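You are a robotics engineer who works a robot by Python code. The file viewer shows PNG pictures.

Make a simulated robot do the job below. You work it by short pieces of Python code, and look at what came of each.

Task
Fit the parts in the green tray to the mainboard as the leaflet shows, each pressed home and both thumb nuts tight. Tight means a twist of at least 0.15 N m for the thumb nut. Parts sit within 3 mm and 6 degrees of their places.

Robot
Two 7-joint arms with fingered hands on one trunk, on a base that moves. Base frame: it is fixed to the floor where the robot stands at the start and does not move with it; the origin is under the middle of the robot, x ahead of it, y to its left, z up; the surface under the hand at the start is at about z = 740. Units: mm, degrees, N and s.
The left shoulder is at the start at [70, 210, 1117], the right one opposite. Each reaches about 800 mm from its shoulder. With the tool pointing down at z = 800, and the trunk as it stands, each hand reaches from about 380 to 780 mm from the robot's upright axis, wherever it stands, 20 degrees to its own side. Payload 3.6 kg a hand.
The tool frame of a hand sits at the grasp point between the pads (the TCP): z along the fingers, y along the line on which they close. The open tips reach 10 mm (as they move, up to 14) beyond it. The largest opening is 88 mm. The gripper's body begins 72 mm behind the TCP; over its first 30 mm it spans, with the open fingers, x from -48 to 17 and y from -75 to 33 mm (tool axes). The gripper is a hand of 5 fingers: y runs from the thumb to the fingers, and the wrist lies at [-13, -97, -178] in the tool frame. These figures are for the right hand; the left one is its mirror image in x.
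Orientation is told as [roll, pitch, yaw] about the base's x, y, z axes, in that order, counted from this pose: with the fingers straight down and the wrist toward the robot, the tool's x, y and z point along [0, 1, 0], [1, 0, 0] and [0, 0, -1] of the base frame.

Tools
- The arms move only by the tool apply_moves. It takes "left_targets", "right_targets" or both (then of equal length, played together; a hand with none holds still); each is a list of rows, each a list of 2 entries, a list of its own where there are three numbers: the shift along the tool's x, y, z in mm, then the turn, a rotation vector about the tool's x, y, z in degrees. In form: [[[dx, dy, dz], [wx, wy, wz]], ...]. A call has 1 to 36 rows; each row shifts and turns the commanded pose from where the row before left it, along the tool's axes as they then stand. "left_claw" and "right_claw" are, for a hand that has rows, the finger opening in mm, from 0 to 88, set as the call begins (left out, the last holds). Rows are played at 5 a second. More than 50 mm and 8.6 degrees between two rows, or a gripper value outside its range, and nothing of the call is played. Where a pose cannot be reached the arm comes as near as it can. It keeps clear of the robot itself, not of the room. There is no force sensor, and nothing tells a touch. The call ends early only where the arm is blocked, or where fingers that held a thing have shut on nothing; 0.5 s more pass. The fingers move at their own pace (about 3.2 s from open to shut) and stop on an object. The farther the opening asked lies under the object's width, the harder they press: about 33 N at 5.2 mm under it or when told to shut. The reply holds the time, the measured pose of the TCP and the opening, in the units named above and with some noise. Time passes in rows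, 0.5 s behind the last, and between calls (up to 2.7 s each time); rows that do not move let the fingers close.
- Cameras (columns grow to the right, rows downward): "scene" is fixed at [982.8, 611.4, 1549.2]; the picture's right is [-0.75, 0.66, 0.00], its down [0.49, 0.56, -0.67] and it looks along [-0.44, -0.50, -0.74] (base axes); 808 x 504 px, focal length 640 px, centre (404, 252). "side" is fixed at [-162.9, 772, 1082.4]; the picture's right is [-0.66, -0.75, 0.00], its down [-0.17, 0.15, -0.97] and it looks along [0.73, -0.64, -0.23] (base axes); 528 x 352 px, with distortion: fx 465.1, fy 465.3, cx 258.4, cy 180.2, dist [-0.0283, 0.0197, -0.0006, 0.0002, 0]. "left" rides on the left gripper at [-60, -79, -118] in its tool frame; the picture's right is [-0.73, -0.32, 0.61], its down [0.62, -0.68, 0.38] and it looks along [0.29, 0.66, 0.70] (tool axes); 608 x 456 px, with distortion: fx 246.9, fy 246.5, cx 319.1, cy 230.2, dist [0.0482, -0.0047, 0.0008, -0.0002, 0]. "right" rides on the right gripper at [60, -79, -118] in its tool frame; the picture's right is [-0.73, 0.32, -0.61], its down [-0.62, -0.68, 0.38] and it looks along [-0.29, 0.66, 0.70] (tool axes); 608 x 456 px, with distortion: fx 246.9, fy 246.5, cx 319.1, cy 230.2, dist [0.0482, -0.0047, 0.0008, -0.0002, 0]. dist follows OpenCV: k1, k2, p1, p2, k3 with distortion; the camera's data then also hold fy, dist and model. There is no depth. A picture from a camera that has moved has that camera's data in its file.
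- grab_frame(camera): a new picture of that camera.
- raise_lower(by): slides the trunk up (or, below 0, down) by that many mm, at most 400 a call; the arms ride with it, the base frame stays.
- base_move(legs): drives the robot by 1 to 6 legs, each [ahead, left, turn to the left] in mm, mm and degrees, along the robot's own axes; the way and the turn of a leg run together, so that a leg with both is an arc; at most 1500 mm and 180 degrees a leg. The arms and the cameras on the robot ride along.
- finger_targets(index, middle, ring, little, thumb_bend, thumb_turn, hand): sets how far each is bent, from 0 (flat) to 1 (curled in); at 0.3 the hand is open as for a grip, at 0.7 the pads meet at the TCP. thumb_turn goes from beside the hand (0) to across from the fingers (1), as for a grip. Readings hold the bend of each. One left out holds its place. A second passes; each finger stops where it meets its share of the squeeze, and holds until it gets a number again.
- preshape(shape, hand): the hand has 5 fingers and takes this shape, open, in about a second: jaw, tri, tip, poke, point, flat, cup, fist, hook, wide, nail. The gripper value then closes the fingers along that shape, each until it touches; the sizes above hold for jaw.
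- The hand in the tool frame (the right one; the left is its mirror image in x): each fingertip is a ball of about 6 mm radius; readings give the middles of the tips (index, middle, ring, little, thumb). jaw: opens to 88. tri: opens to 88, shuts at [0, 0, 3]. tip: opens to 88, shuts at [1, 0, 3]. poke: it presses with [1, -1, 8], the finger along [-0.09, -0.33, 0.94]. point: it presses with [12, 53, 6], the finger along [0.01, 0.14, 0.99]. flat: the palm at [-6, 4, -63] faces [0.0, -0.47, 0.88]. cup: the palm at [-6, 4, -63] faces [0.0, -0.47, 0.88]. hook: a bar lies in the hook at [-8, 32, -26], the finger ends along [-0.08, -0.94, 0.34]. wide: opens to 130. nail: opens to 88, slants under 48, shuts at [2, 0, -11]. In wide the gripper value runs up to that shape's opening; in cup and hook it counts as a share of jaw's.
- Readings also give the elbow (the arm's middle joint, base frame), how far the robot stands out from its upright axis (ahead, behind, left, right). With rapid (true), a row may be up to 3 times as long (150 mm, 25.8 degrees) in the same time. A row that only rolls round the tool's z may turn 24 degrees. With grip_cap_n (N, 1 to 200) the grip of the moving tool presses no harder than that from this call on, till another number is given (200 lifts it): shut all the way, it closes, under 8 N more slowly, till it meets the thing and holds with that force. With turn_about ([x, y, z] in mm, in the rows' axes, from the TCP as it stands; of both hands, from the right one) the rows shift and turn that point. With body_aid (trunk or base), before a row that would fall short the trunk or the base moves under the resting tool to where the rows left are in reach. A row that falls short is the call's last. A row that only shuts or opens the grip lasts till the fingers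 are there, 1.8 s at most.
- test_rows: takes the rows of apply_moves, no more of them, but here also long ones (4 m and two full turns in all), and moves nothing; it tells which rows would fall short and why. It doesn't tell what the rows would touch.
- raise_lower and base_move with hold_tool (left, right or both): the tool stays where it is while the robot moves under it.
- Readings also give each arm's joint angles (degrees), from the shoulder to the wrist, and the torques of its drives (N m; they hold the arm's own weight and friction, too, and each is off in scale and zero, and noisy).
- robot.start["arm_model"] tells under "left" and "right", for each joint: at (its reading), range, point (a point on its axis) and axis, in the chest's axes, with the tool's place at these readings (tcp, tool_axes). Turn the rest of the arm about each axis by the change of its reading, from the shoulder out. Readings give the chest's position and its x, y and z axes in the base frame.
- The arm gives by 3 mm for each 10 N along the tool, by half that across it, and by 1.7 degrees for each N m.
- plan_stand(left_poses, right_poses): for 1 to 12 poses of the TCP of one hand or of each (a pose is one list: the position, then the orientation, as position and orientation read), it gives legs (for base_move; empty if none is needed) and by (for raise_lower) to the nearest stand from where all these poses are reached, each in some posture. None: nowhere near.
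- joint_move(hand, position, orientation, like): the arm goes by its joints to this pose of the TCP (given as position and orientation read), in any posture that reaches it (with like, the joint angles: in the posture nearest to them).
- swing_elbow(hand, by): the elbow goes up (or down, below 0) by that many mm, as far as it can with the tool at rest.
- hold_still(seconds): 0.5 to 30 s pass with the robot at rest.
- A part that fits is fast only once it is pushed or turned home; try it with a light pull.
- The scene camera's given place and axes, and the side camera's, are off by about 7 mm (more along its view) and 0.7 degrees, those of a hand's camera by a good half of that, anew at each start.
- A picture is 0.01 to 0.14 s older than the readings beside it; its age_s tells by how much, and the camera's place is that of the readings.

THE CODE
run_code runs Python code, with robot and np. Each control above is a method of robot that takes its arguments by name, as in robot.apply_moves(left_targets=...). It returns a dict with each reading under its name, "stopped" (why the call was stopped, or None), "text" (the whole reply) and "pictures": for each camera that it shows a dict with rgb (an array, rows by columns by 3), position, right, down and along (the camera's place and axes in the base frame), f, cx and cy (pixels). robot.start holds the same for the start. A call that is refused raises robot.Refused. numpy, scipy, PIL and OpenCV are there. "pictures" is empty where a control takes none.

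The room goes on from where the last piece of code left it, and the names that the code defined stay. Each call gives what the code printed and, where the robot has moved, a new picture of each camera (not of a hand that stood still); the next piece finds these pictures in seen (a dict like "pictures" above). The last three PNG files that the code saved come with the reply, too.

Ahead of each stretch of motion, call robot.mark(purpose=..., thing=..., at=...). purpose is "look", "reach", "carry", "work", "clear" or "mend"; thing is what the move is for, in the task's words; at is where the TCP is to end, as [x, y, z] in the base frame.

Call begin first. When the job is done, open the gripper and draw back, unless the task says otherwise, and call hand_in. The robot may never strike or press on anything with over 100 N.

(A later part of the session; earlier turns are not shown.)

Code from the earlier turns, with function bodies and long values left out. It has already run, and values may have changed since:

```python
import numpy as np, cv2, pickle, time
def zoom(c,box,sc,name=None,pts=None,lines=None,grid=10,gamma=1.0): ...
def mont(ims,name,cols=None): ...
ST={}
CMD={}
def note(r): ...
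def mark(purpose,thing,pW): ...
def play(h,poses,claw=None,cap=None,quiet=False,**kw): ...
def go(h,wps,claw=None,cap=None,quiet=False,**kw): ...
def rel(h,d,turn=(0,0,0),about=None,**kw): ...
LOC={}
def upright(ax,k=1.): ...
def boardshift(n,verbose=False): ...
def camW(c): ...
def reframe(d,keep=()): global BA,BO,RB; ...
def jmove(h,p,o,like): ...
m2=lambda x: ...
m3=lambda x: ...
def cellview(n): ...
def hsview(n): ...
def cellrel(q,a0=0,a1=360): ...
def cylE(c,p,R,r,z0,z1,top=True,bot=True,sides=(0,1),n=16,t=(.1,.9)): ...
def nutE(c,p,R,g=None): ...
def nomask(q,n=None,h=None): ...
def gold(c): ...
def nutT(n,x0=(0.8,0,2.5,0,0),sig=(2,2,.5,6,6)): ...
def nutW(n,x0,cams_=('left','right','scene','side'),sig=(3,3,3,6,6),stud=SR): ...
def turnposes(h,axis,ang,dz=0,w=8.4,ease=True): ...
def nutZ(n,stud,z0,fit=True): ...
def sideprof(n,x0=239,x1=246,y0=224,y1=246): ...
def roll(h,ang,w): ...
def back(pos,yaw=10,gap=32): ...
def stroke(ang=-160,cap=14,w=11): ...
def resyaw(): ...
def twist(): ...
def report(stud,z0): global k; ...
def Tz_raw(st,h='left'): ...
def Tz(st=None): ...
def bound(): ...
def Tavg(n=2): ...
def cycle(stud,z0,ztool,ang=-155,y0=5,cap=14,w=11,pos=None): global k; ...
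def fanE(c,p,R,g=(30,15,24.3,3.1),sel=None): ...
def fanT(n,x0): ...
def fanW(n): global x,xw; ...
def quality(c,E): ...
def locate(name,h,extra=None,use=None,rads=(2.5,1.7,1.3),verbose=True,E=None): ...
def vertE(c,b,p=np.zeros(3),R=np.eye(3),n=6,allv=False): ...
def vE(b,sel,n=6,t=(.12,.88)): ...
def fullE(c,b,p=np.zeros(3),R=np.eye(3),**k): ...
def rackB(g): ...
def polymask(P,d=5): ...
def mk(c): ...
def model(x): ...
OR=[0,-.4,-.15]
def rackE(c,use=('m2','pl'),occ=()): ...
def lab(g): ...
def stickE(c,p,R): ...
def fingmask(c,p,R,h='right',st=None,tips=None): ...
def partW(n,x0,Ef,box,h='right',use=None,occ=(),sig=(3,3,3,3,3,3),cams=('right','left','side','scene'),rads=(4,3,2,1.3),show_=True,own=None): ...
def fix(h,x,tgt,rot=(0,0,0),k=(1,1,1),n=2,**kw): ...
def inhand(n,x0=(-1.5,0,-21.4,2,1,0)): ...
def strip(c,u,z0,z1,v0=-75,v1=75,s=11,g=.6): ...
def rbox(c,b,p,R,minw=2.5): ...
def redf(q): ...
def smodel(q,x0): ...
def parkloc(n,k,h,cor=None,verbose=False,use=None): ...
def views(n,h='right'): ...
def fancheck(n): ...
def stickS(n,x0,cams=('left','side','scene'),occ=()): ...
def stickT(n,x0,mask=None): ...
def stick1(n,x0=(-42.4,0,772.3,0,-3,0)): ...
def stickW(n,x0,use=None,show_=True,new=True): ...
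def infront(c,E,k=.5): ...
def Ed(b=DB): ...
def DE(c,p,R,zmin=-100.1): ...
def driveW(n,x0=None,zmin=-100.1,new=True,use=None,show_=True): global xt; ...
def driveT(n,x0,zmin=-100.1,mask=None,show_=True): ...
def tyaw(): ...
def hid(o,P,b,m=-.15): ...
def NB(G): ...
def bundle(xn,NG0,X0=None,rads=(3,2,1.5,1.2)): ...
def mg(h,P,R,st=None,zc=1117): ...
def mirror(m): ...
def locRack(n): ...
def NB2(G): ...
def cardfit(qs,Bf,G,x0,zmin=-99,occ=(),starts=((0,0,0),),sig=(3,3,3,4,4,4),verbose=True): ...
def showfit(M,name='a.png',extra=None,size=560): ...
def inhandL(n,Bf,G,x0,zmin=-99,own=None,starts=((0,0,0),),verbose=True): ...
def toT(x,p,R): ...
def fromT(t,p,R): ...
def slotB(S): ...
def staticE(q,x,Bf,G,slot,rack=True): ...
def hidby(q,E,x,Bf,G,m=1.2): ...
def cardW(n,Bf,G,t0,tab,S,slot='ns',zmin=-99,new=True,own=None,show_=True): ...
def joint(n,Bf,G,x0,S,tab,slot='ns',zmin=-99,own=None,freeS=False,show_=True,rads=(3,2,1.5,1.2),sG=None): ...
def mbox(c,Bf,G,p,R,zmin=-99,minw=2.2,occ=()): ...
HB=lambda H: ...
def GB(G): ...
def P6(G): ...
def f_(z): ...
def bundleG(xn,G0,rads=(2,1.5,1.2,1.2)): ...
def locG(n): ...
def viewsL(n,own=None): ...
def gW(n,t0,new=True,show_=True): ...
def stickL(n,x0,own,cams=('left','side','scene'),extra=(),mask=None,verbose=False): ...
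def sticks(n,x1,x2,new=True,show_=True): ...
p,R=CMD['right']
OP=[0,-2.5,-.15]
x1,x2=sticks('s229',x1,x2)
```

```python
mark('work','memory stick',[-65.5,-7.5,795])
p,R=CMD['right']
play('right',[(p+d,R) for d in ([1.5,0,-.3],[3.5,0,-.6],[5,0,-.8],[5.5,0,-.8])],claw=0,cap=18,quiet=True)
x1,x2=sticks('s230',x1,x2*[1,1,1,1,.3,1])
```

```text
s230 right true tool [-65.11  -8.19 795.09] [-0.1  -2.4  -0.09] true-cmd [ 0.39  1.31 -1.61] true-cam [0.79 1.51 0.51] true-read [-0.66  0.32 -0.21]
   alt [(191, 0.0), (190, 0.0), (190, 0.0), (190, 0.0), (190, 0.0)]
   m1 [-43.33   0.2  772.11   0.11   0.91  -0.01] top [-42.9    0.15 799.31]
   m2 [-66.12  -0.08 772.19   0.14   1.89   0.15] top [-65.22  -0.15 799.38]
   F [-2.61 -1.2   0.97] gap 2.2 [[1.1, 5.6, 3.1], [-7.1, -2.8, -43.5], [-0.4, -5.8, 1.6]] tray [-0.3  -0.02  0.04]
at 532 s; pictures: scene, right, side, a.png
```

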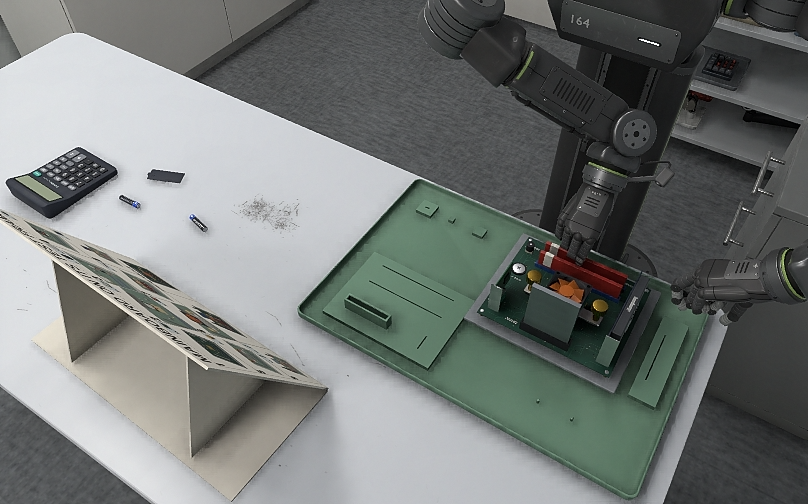

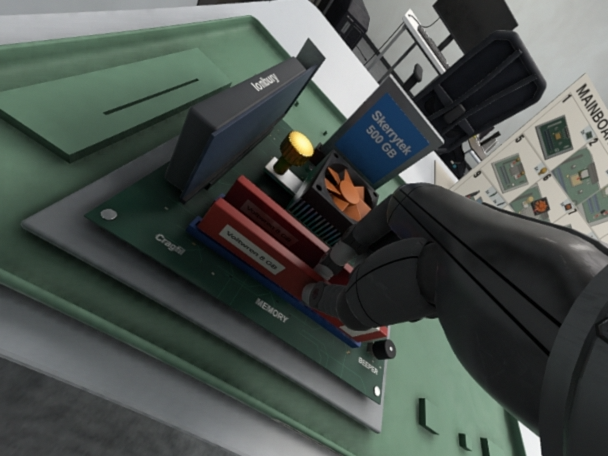

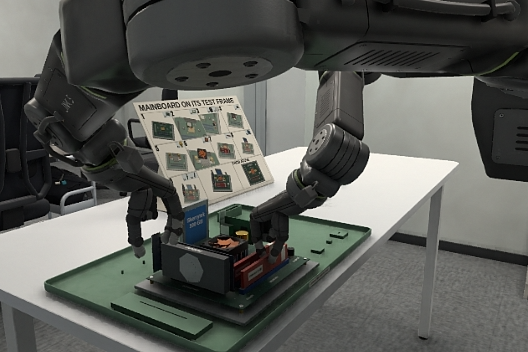

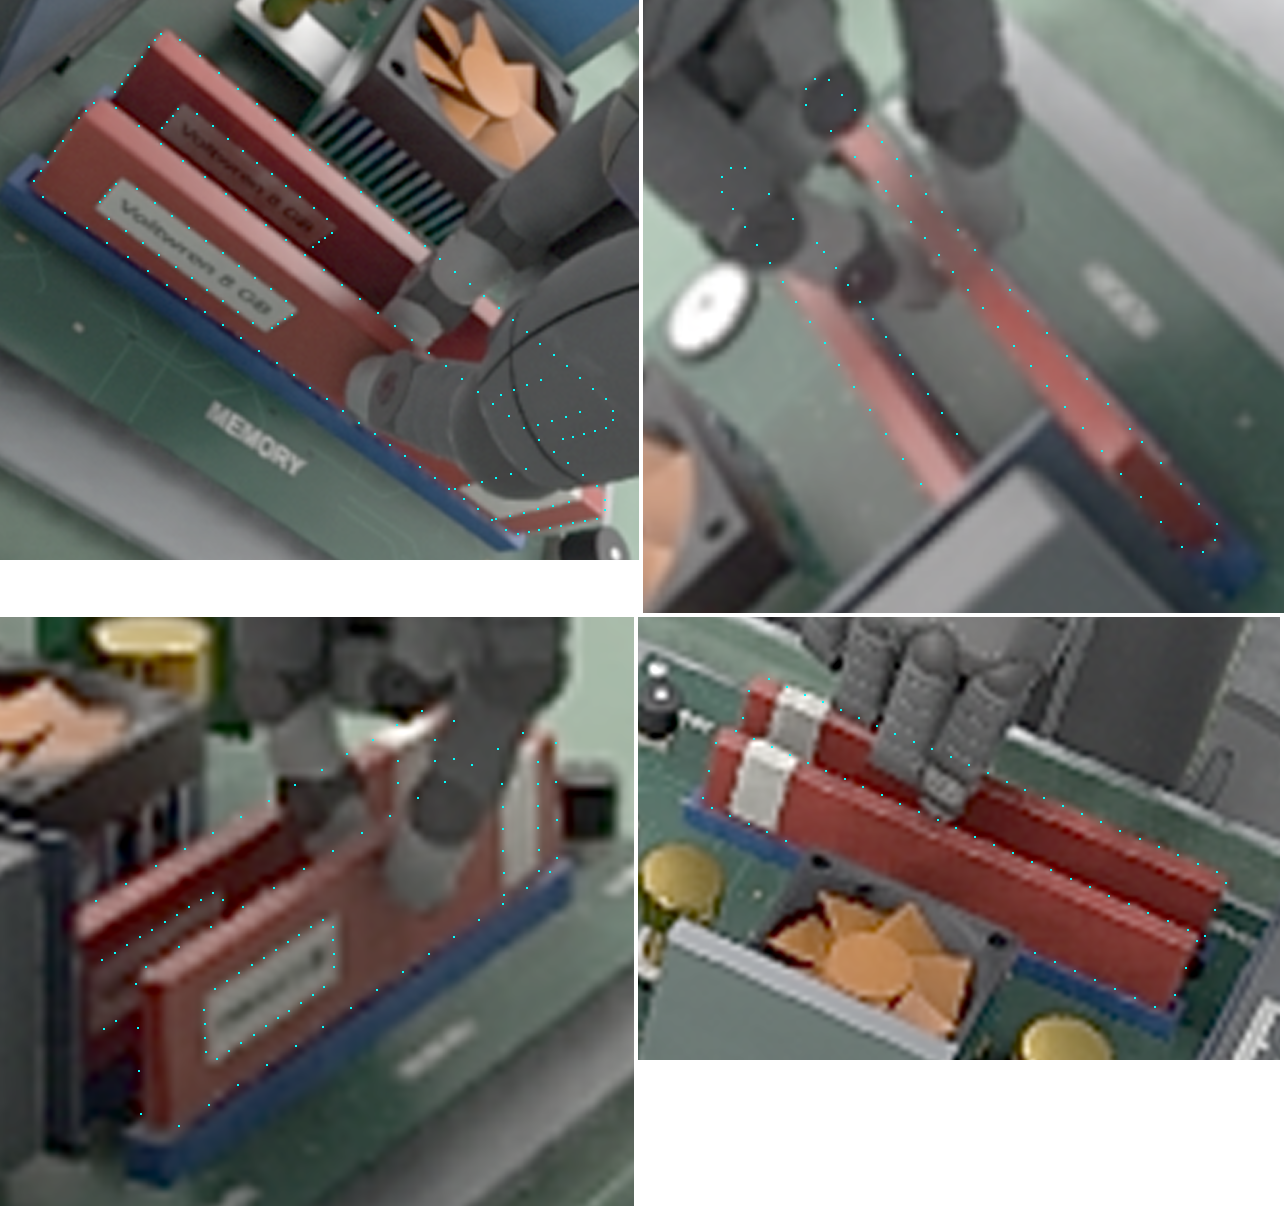

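```python
p,R=CMD['right']
play('right',[(p+d,R) for d in ([-2.6,0,-.5],[-3,0,-3],[-3.2,0,-6],[-3.2,0,-9],[-3.2,0,-11.5])],claw=0,cap=200,quiet=True)
x1,x2=sticks('s231',[-42.4,.3,772.1,0,0,0],[-66.3,0,772.2,0,0,0])
```

```text
s231 right true tool [-67.83  -7.8  792.32] [ 0.03 -2.91 -0.09] true-cmd [0.87 1.7  7.12] true-cam [0.29 0.2  1.84] true-read [-1.    2.4   0.12]
   alt [(189, 0.0), (188, 0.1), (188, 0.1), (188, 0.1), (178, 0.9)]
   m1 [-42.84   0.2  772.15   0.09  -0.04   0.05] top [-42.86   0.16 799.35]
   m2 [-66.12  -0.13 772.27   0.02   3.13   0.03] top [-64.63  -0.14 799.43]
   F [-0.79 -1.88 24.72] gap 4.3 [[1.3, 9.4, 2.6], [-7.3, -0.4, -49.0], [0.4, -1.5, 0.0]] tray [-0.37  0.    0.06]
at 534 s; pictures: scene, side, a.png
```

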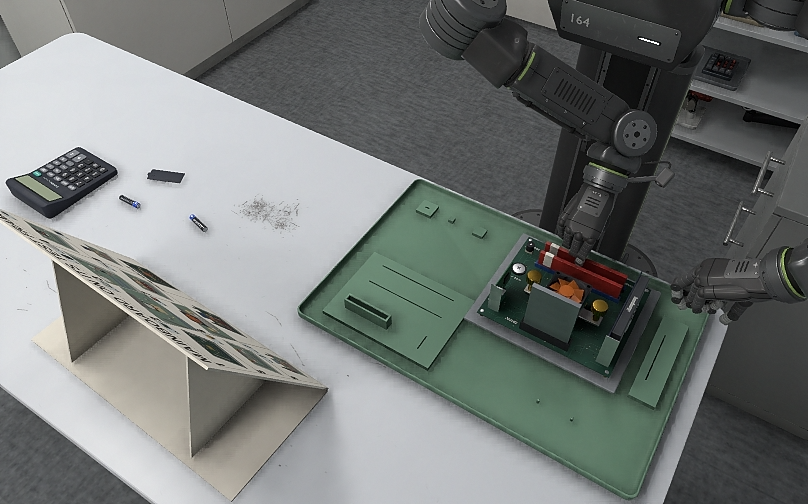

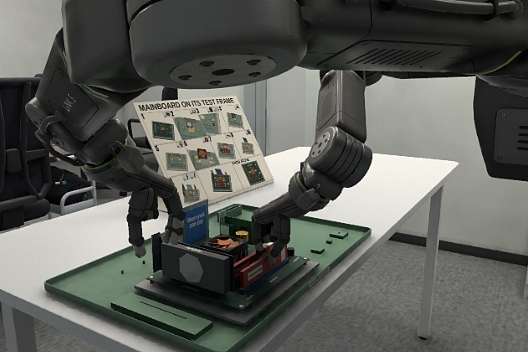

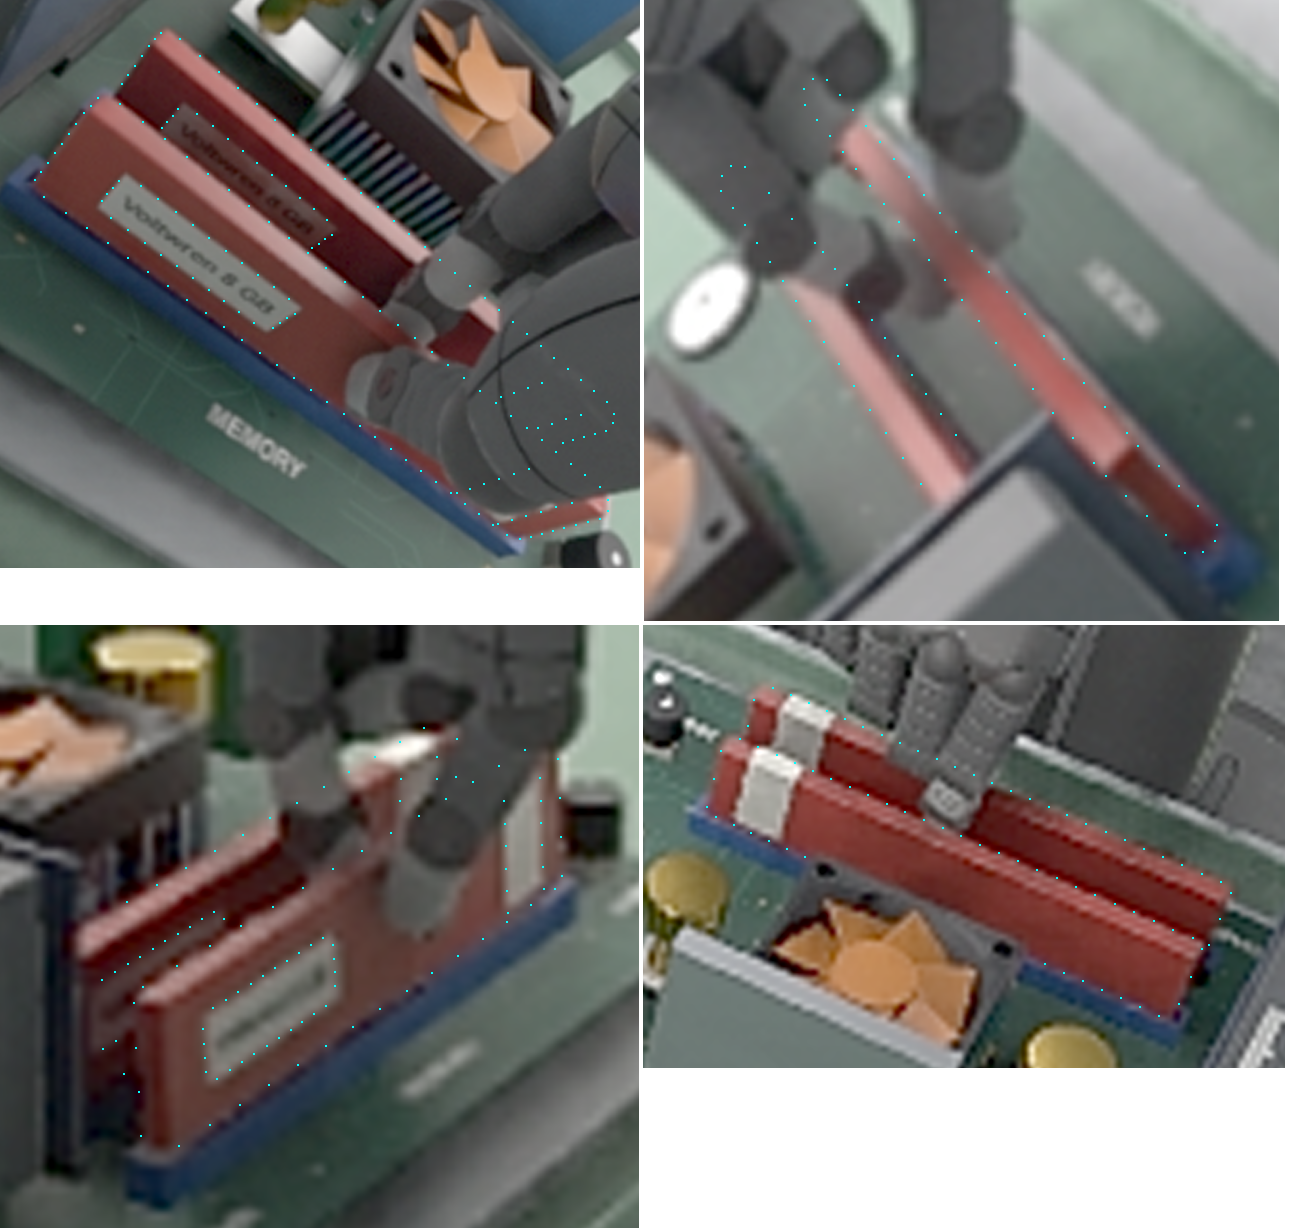

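```python
p,R=CMD['right']
play('right',[(p+d,R) for d in ([-1.8,0,-.5],[-3.2,0,-2],[-3.4,0,-4.8])],quiet=True)
x1,x2=sticks('s232',[-42.4,.3,772.1,0,0,0],[-66.3,0,772.2,0,0,0])
```

```text
s232 right true tool [-71.41  -7.37 790.01] [ 0.07 -3.22 -0.07] true-cmd [0.69 2.13 9.61] true-cam [0.75 1.55 0.65] true-read [-0.51  0.7   0.31]
   alt [(187, 0.0), (187, 0.0), (187, 0.1), (187, 0.0), (137, 3.7)]
   m1 [-42.59   0.17 772.1    0.14  -0.76   0.05] top [-42.95   0.11 799.3 ]
   m2 [-66.12  -0.16 772.16   0.09   3.77   0.14] top [-64.34  -0.2  799.3 ]
   F [-2.14 -2.22 32.36] gap 5.3 [[0.0, 11.6, 3.6], [-7.3, -0.4, -49.0], [0.1, 0.4, -1.2]] tray [-0.34  0.01  0.06]
at 535 s; pictures: scene, right, side, a.png
```

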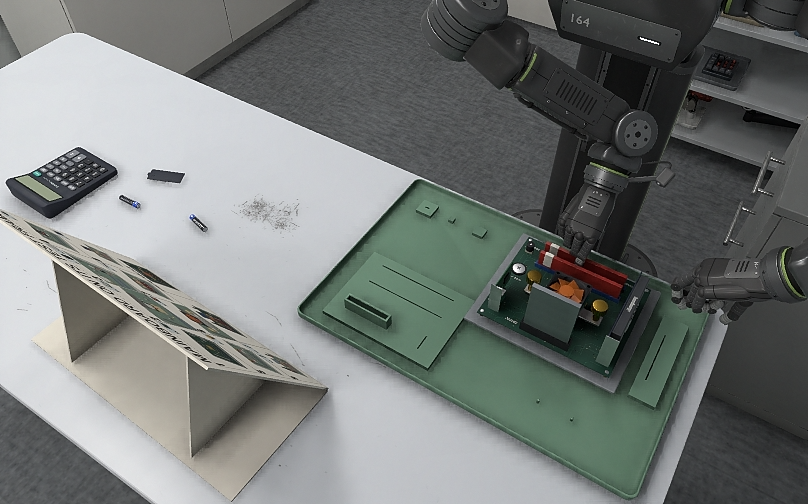

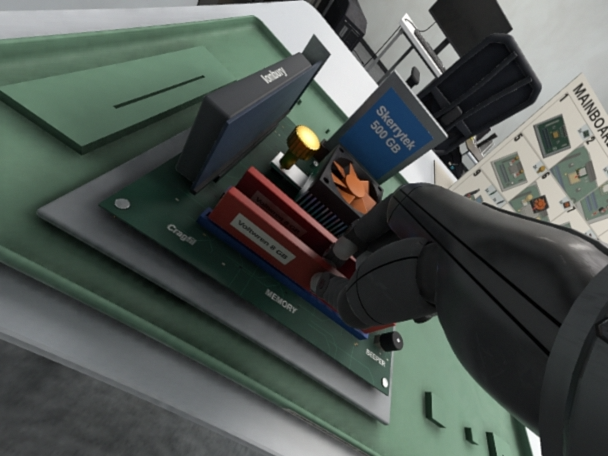

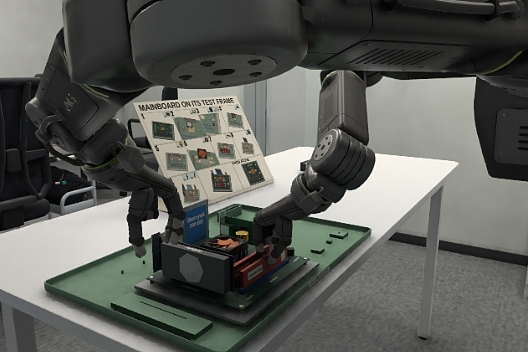

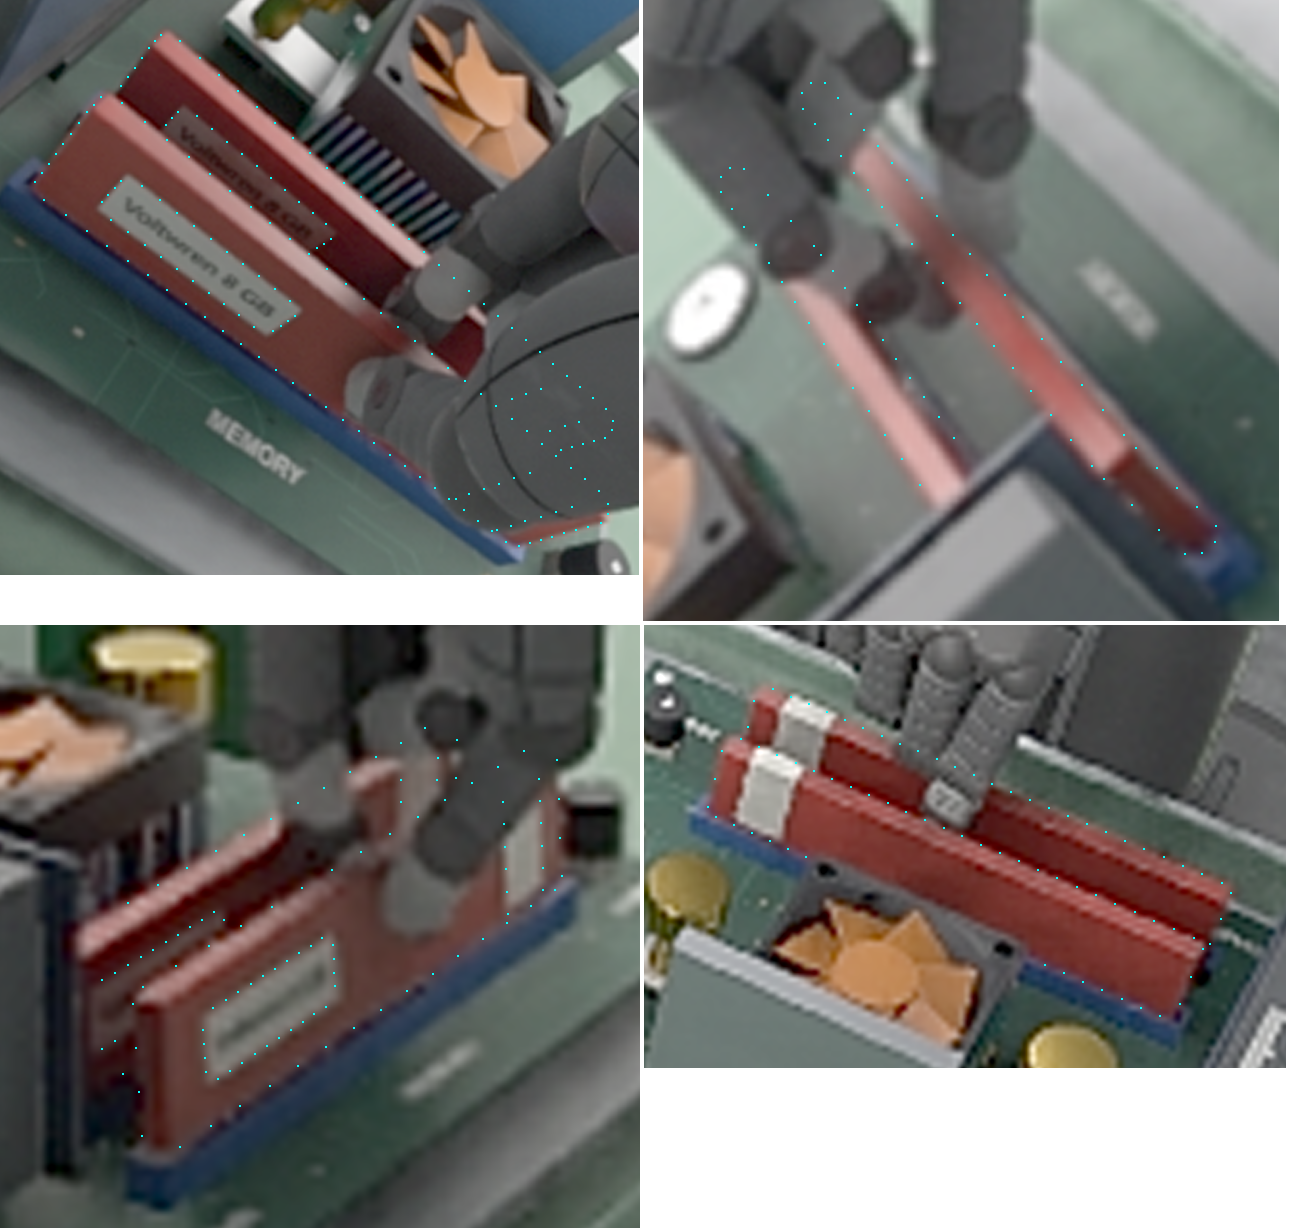

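```python
rel('right',[-.8,0,3.5],n=3,quiet=True)
x1,x2=sticks('s233',[-42.4,.3,772.1,0,0,0],[-66.3,0,772.2,0,0,0],show_=False)
```

```text
s233 right true tool [-71.8   -7.34 789.67] [ 0.04 -3.24 -0.08] true-cmd [1.1  2.16 5.77] true-cam [0.74 1.59 0.46] true-read [-0.46  0.81  0.17]
   alt [(186, 0.0), (185, 0.1), (185, 0.1), (185, 0.1), (185, 0.1)]
   m1 [-42.86   0.22 772.11   0.11  -0.01   0.01] top [-42.87   0.17 799.31]
   m2 [-66.11  -0.02 772.27   0.18   5.04   0.09] top [-63.72  -0.11 799.37]
   F [-1.33 -0.21 25.22] gap 6.4 [[1.0, 13.8, 3.8], [-7.3, -0.4, -49.0], [0.0, 2.0, -2.4]] tray [-0.16  0.    0.05]
at 535 s; pictures: scene, side
```

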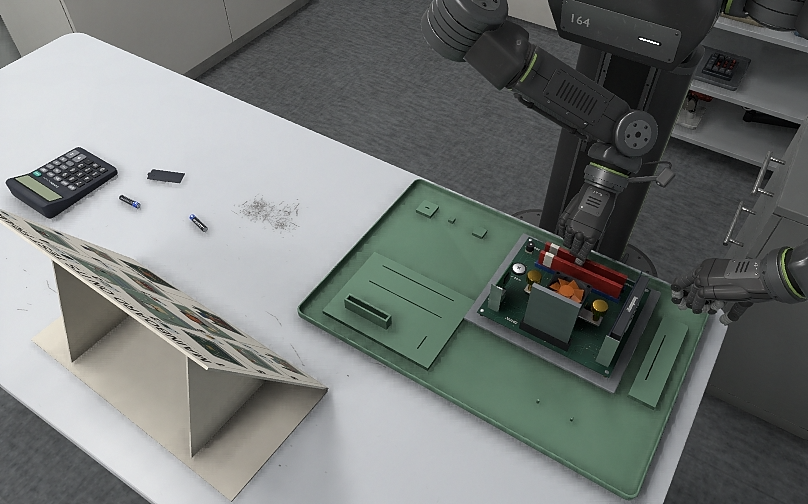

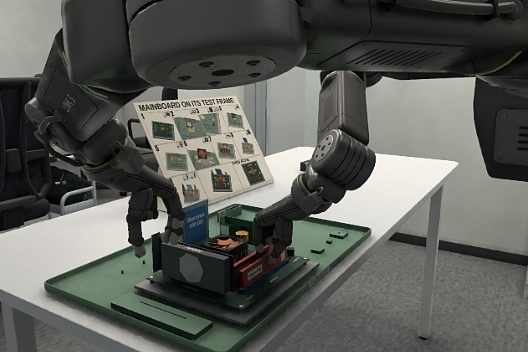

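```python
rel('right',[-1.5,0,1.5],n=3,claw=0,cap=14,quiet=True)
x1,x2=sticks('s234',[-42.4,.3,772.1,0,0,0],[-66.3,0,772.2,0,0,0])
```

```text
s234 right true tool [-71.25  -7.76 791.  ] [-0.01 -3.14 -0.15] true-cmd [3.15 1.74 5.6 ] true-cam [ 0.12 -0.24  0.04] true-read [-0.86  1.08  0.4 ]
   alt [(192, 0.0), (192, 0.0), (192, 0.0), (191, 0.0), (136, 3.8)]
   m1 [-42.98   0.19 772.08   0.11   0.06   0.06] top [-42.95   0.13 799.28]
   m2 [-66.32  -0.15 772.19   0.18   1.78   0.17] top [-65.48  -0.23 799.37]
   F [ 5.38  0.89 20.75] gap 3.4 [[1.1, 12.5, 3.8], [-7.4, -1.4, -49.5], [-0.6, -0.7, -0.2]] tray [-0.36 -0.    0.04]
at 537 s; pictures: scene, right, side, a.png
```

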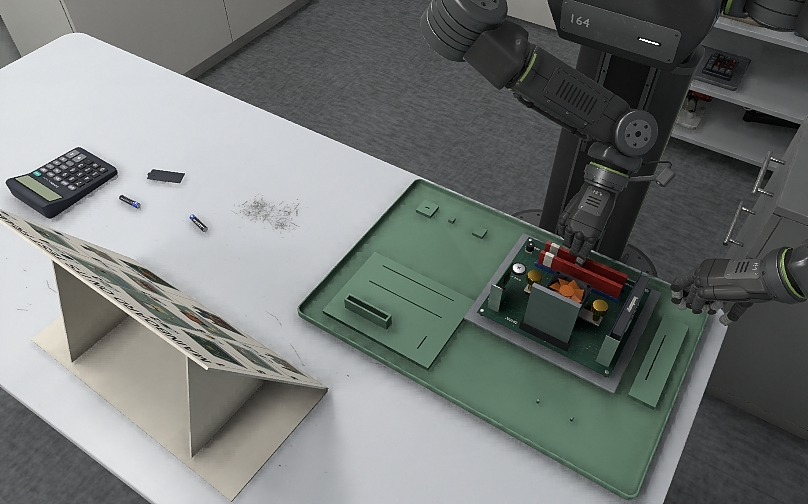

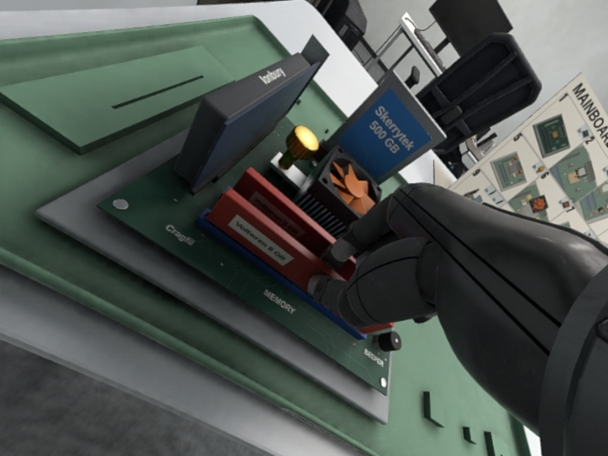

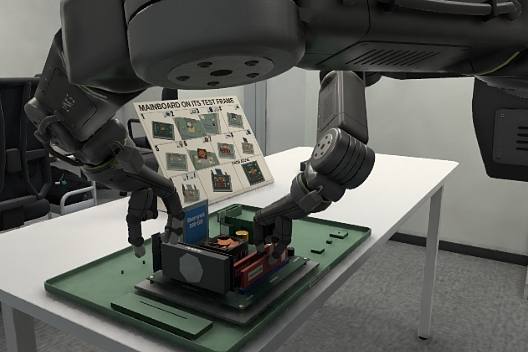

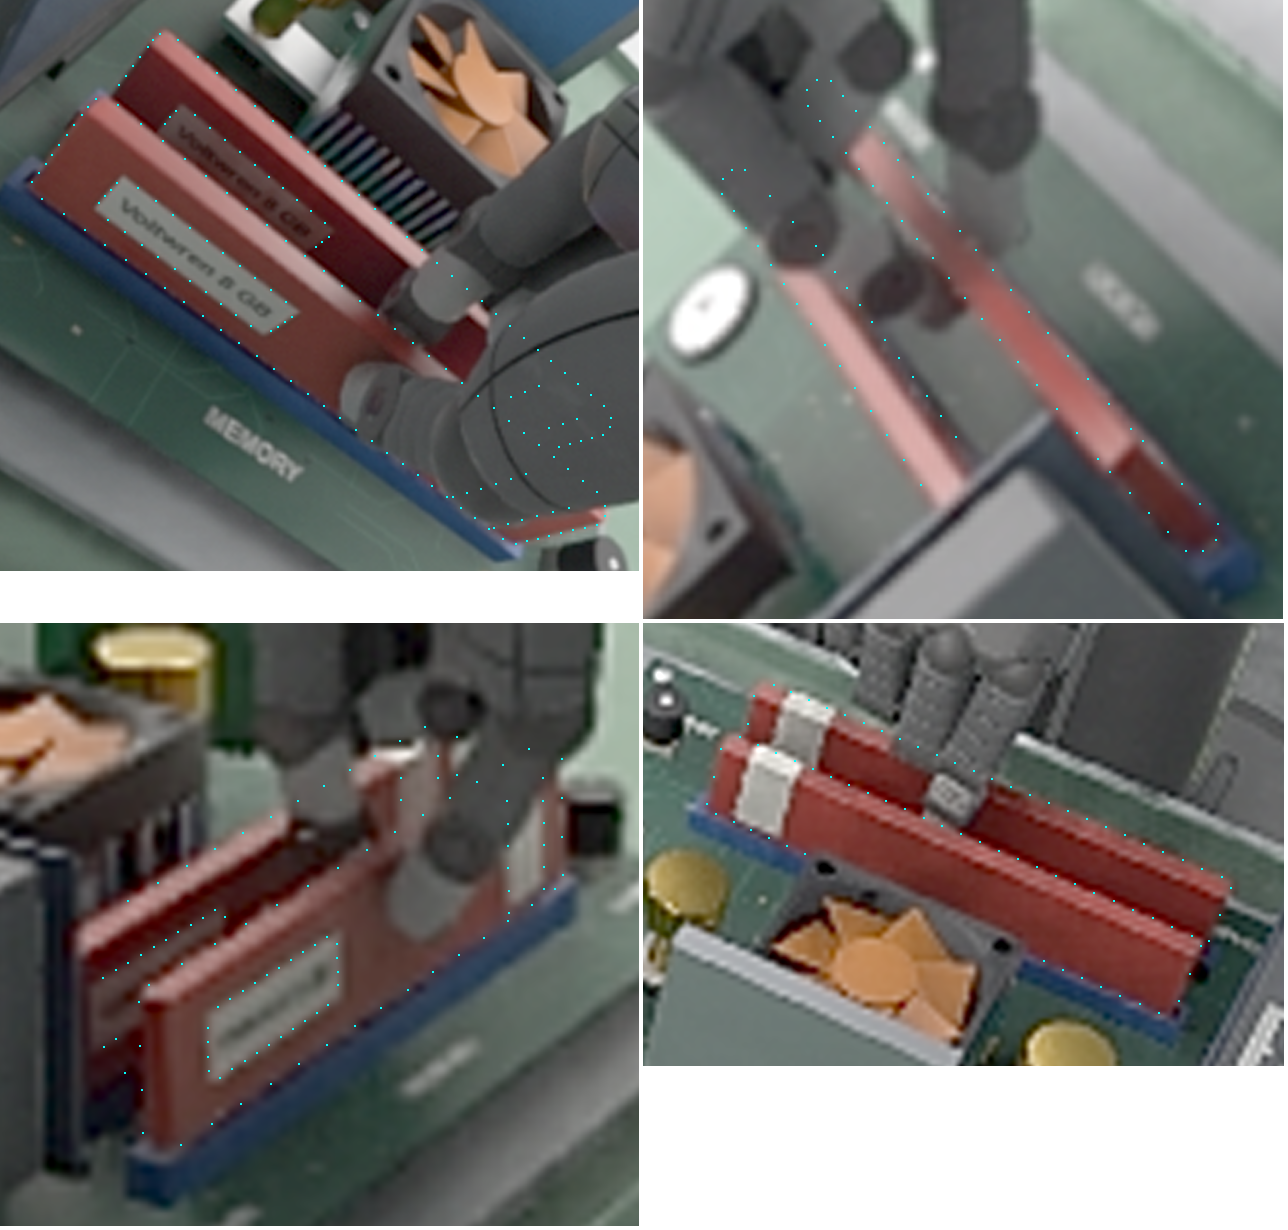

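```python
p,R=CMD['right']
play('right',[(p+d,R) for d in ([0,0,2],[.8,0,5],[2,0,8],[3,0,10.3])],quiet=True)
x1,x2=sticks('s235',[-42.4,.3,772.1,0,0,0],[-66.3,0,772.2,0,0,0])
```

```text
s235 right true tool [-70.01  -7.51 793.58] [-0.13 -2.57 -0.08] true-cmd [ 1.39  1.99 -2.12] true-cam [ 0.54  2.17 -0.23] true-read [-0.51  1.49 -0.32]
   alt [(189, 0.0), (189, 0.0), (189, 0.0), (189, 0.0), (189, 0.0)]
   m1 [-42.96   0.17 772.15   0.11   0.11   0.07] top [-42.91   0.12 799.35]
   m2 [-66.49  -0.12 772.24   0.1    0.44   0.1 ] top [-66.28  -0.17 799.44]
   F [ 1.49 -1.18 -2.4 ] gap 2.5 [[0.5, 9.9, 3.8], [-7.4, -1.4, -49.5], [0.1, -2.6, 0.4]] tray [-0.33 -0.01  0.03]
at 538 s; pictures: scene, side, a.png
```

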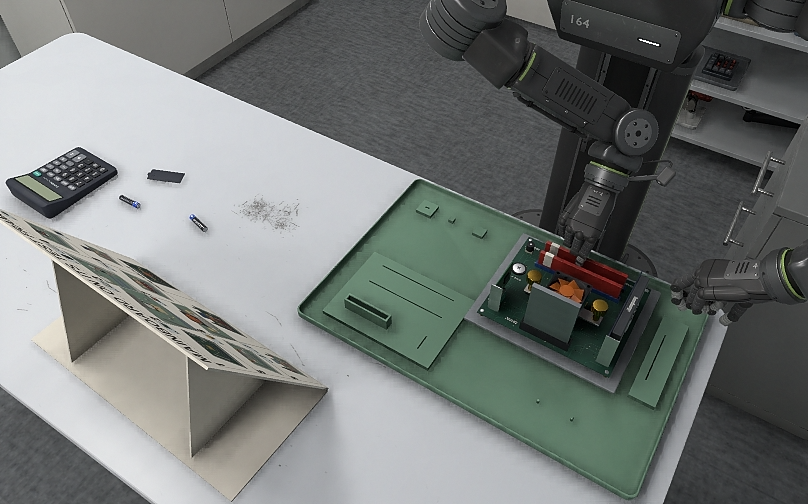

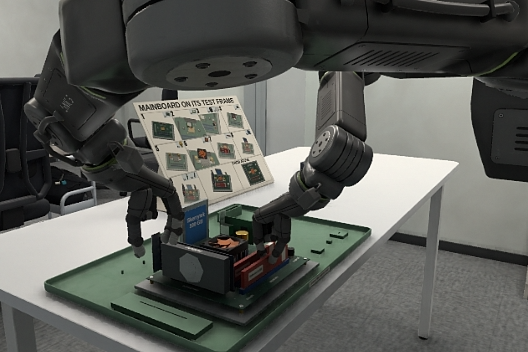

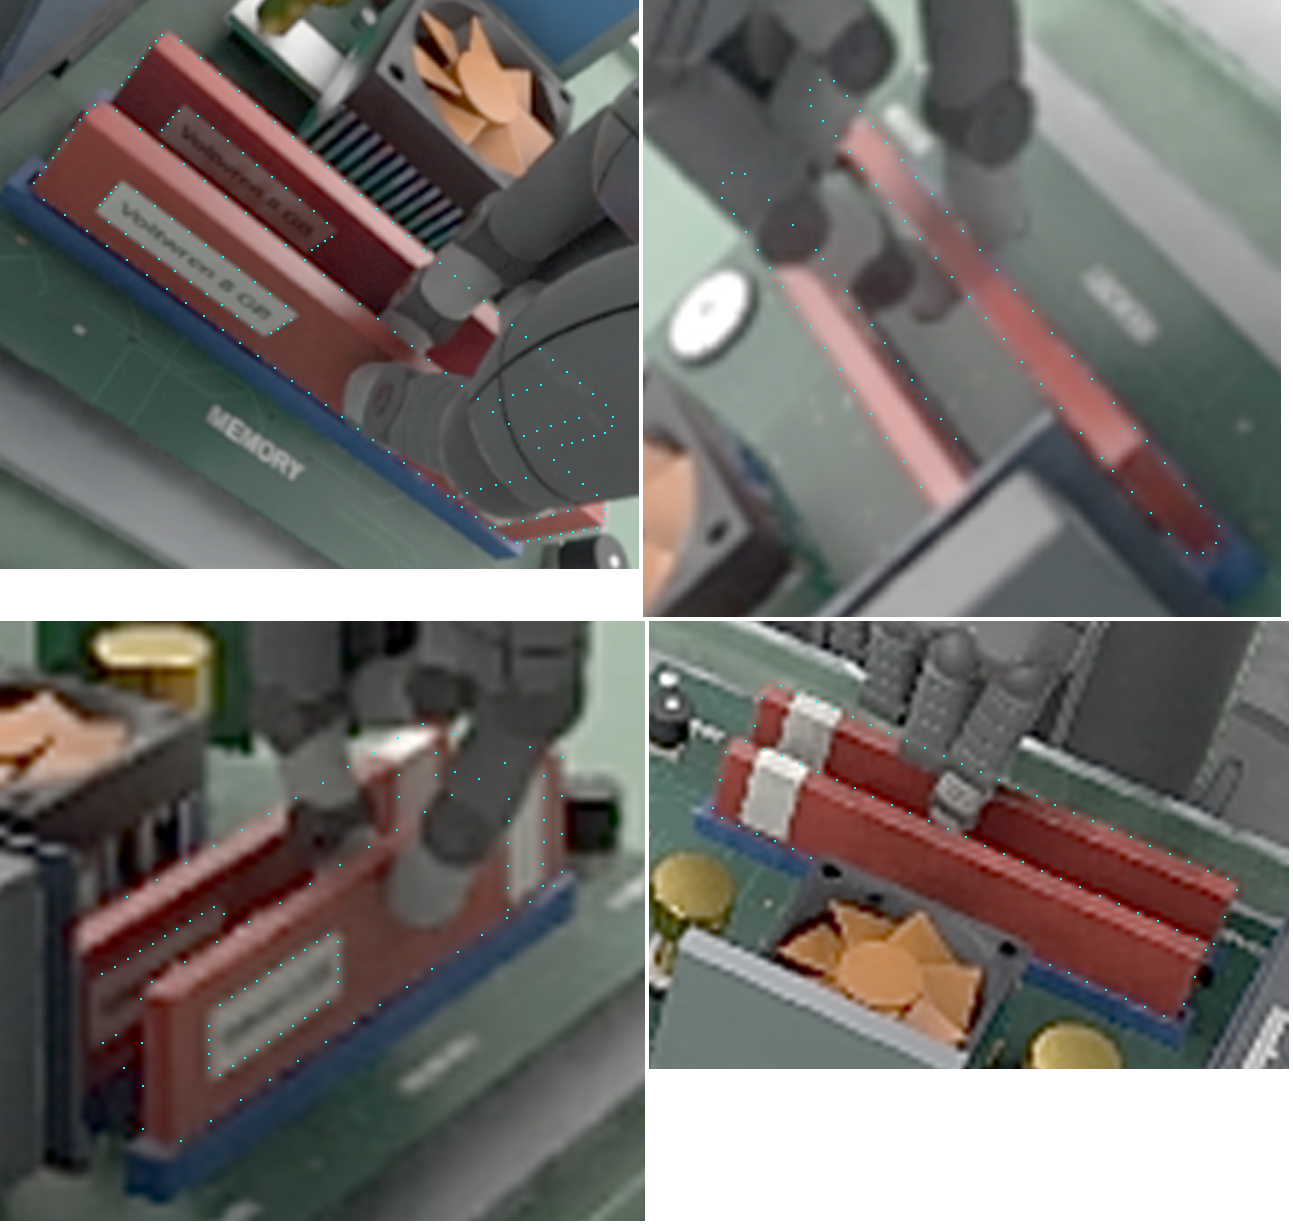

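```python
rel('right',[.4,0,1.7],n=1,quiet=True)
x1,x2=sticks('s236',[-42.4,.3,772.1,0,0,0],[-66.3,0,772.2,0,0,0],show_=False)
```

```text
s236 right true tool [-69.52  -7.64 794.45] [-0.13 -2.42 -0.05] true-cmd [ 1.48  1.86 -2.95] true-cam [ 1.34  1.57 -0.35] true-read [-0.83  1.08  0.85]
   alt [(185, 0.0), (185, 0.0), (185, 0.0), (185, 0.0), (185, 0.0)]
   m1 [-42.93   0.17 772.13   0.16   0.11   0.06] top [-42.88   0.09 799.33]
   m2 [-66.42  -0.15 772.26   0.09   0.43   0.07] top [-66.22  -0.2  799.46]
   F [  0.3   -1.97 -11.65] gap 1.8 [[1.9, 9.9, 4.2], [-7.4, -1.4, -49.5], [0.6, -3.1, 0.7]] tray [-0.36 -0.01  0.03]
at 538 s; pictures: scene, side
```

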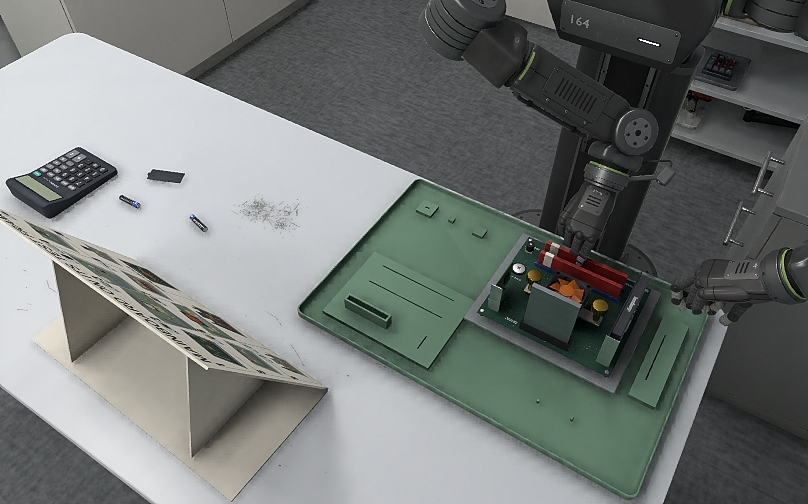

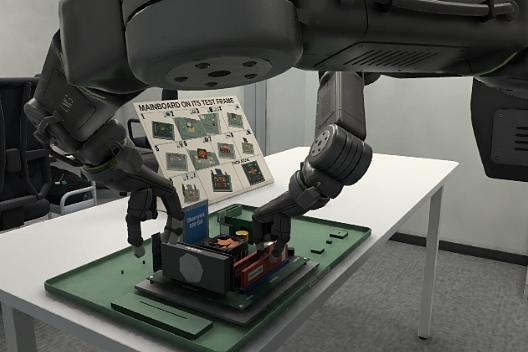

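```python
mark('clear','memory stick',[-60,-140,880])
p,R=CMD['right']
play('right',[(p+[.3,0,-1.5],R),(p+[.8,0,-1.2],R)],claw=14)
assert ST['right_finger_gap']>9
go('right',[(p+[1.2,0,20],R)],n=3,quiet=True)
go('right',[(p+[1,-10,55],R),([-60,-140,880],OR)],claw=45,cap=200,v=35)
x1,x2=sticks('s237',[-42.4,.3,772.1,0,0,0],[-66.3,0,772.2,0,0,0])
c=LOC['s237','right']
mont([zoom(nomask(c),(0,60,330,380),3.6,grid=0,gamma=.65)],'b.png')
```

```text
t=539.3 right p=[-71.1  -8.6 796.6] o=[ 0.21 -2.2   0.24] gap=13.4 stop=None meas-cmd=[-0.9  0.9  0.4] drot=[0.21 0.3  0.4 ]
   q [91.6, -6.0, -119.3, 106.4, -133.5, 81.3, -54.3] tau [17.65, -0.17, 7.05, -0.64, -0.73, 0.37, 0.19]
   tips [[1.1, 14.3, 3.5], [-6.6, -2.3, -48.8], [-21.8, -5.1, -54.6], [-31.2, -6.4, -57.5], [-0.7, -9.2, 1.2]] bend [0.61, 1.0, 1.0, 1.0, 0.65, 1.0]
t=542.4 right p=[ -59.2  -140.23  878.9 ] o=[ 0.18 -0.21  0.15] gap=44.5 stop=None meas-cmd=[ 0.8  -0.23 -1.1 ] drot=[0.18 0.19 0.3 ]
   q [115.1, 16.1, -126.0, 130.6, -126.7, 69.9, -55.0] tau [18.16, -0.51, 5.65, -1.18, -0.58, 0.38, 0.22]
   tips [[-0.2, 28.0, 3.8], [-7.9, -3.2, -40.0], [-21.2, -5.5, -45.3], [-29.5, -7.1, -52.4], [-0.2, -28.7, 3.5]] bend [0.49, 0.93, 0.95, 0.97, 0.5, 1.0]
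s237 right true tool [ -59.56 -138.94  879.23] [ 0.03 -0.54  0.11] true-cmd [ 0.44  1.06 -0.77] true-cam [-0.36  1.29  0.32] true-read [-0.78  0.43  1.03]
   alt [(285, 0.0), (284, 0.0), (284, 0.0), (284, 0.0), (284, 0.0)]
   m1 [-42.65   0.23 772.06   0.1   -0.67   0.26] top [-42.97   0.18 799.26]
   m2 [-66.68  -0.36 772.09  -0.02   1.36   0.19] top [-66.03  -0.35 799.28]
   F [-2.21  0.21  3.03] gap 44.5 [[-0.2, 28.0, 3.8], [-7.9, -3.2, -40.0], [-0.2, -28.7, 3.5]] tray [-0.37  0.    0.03]
at 542 s; pictures: scene, right, side, a.png, b.png
```

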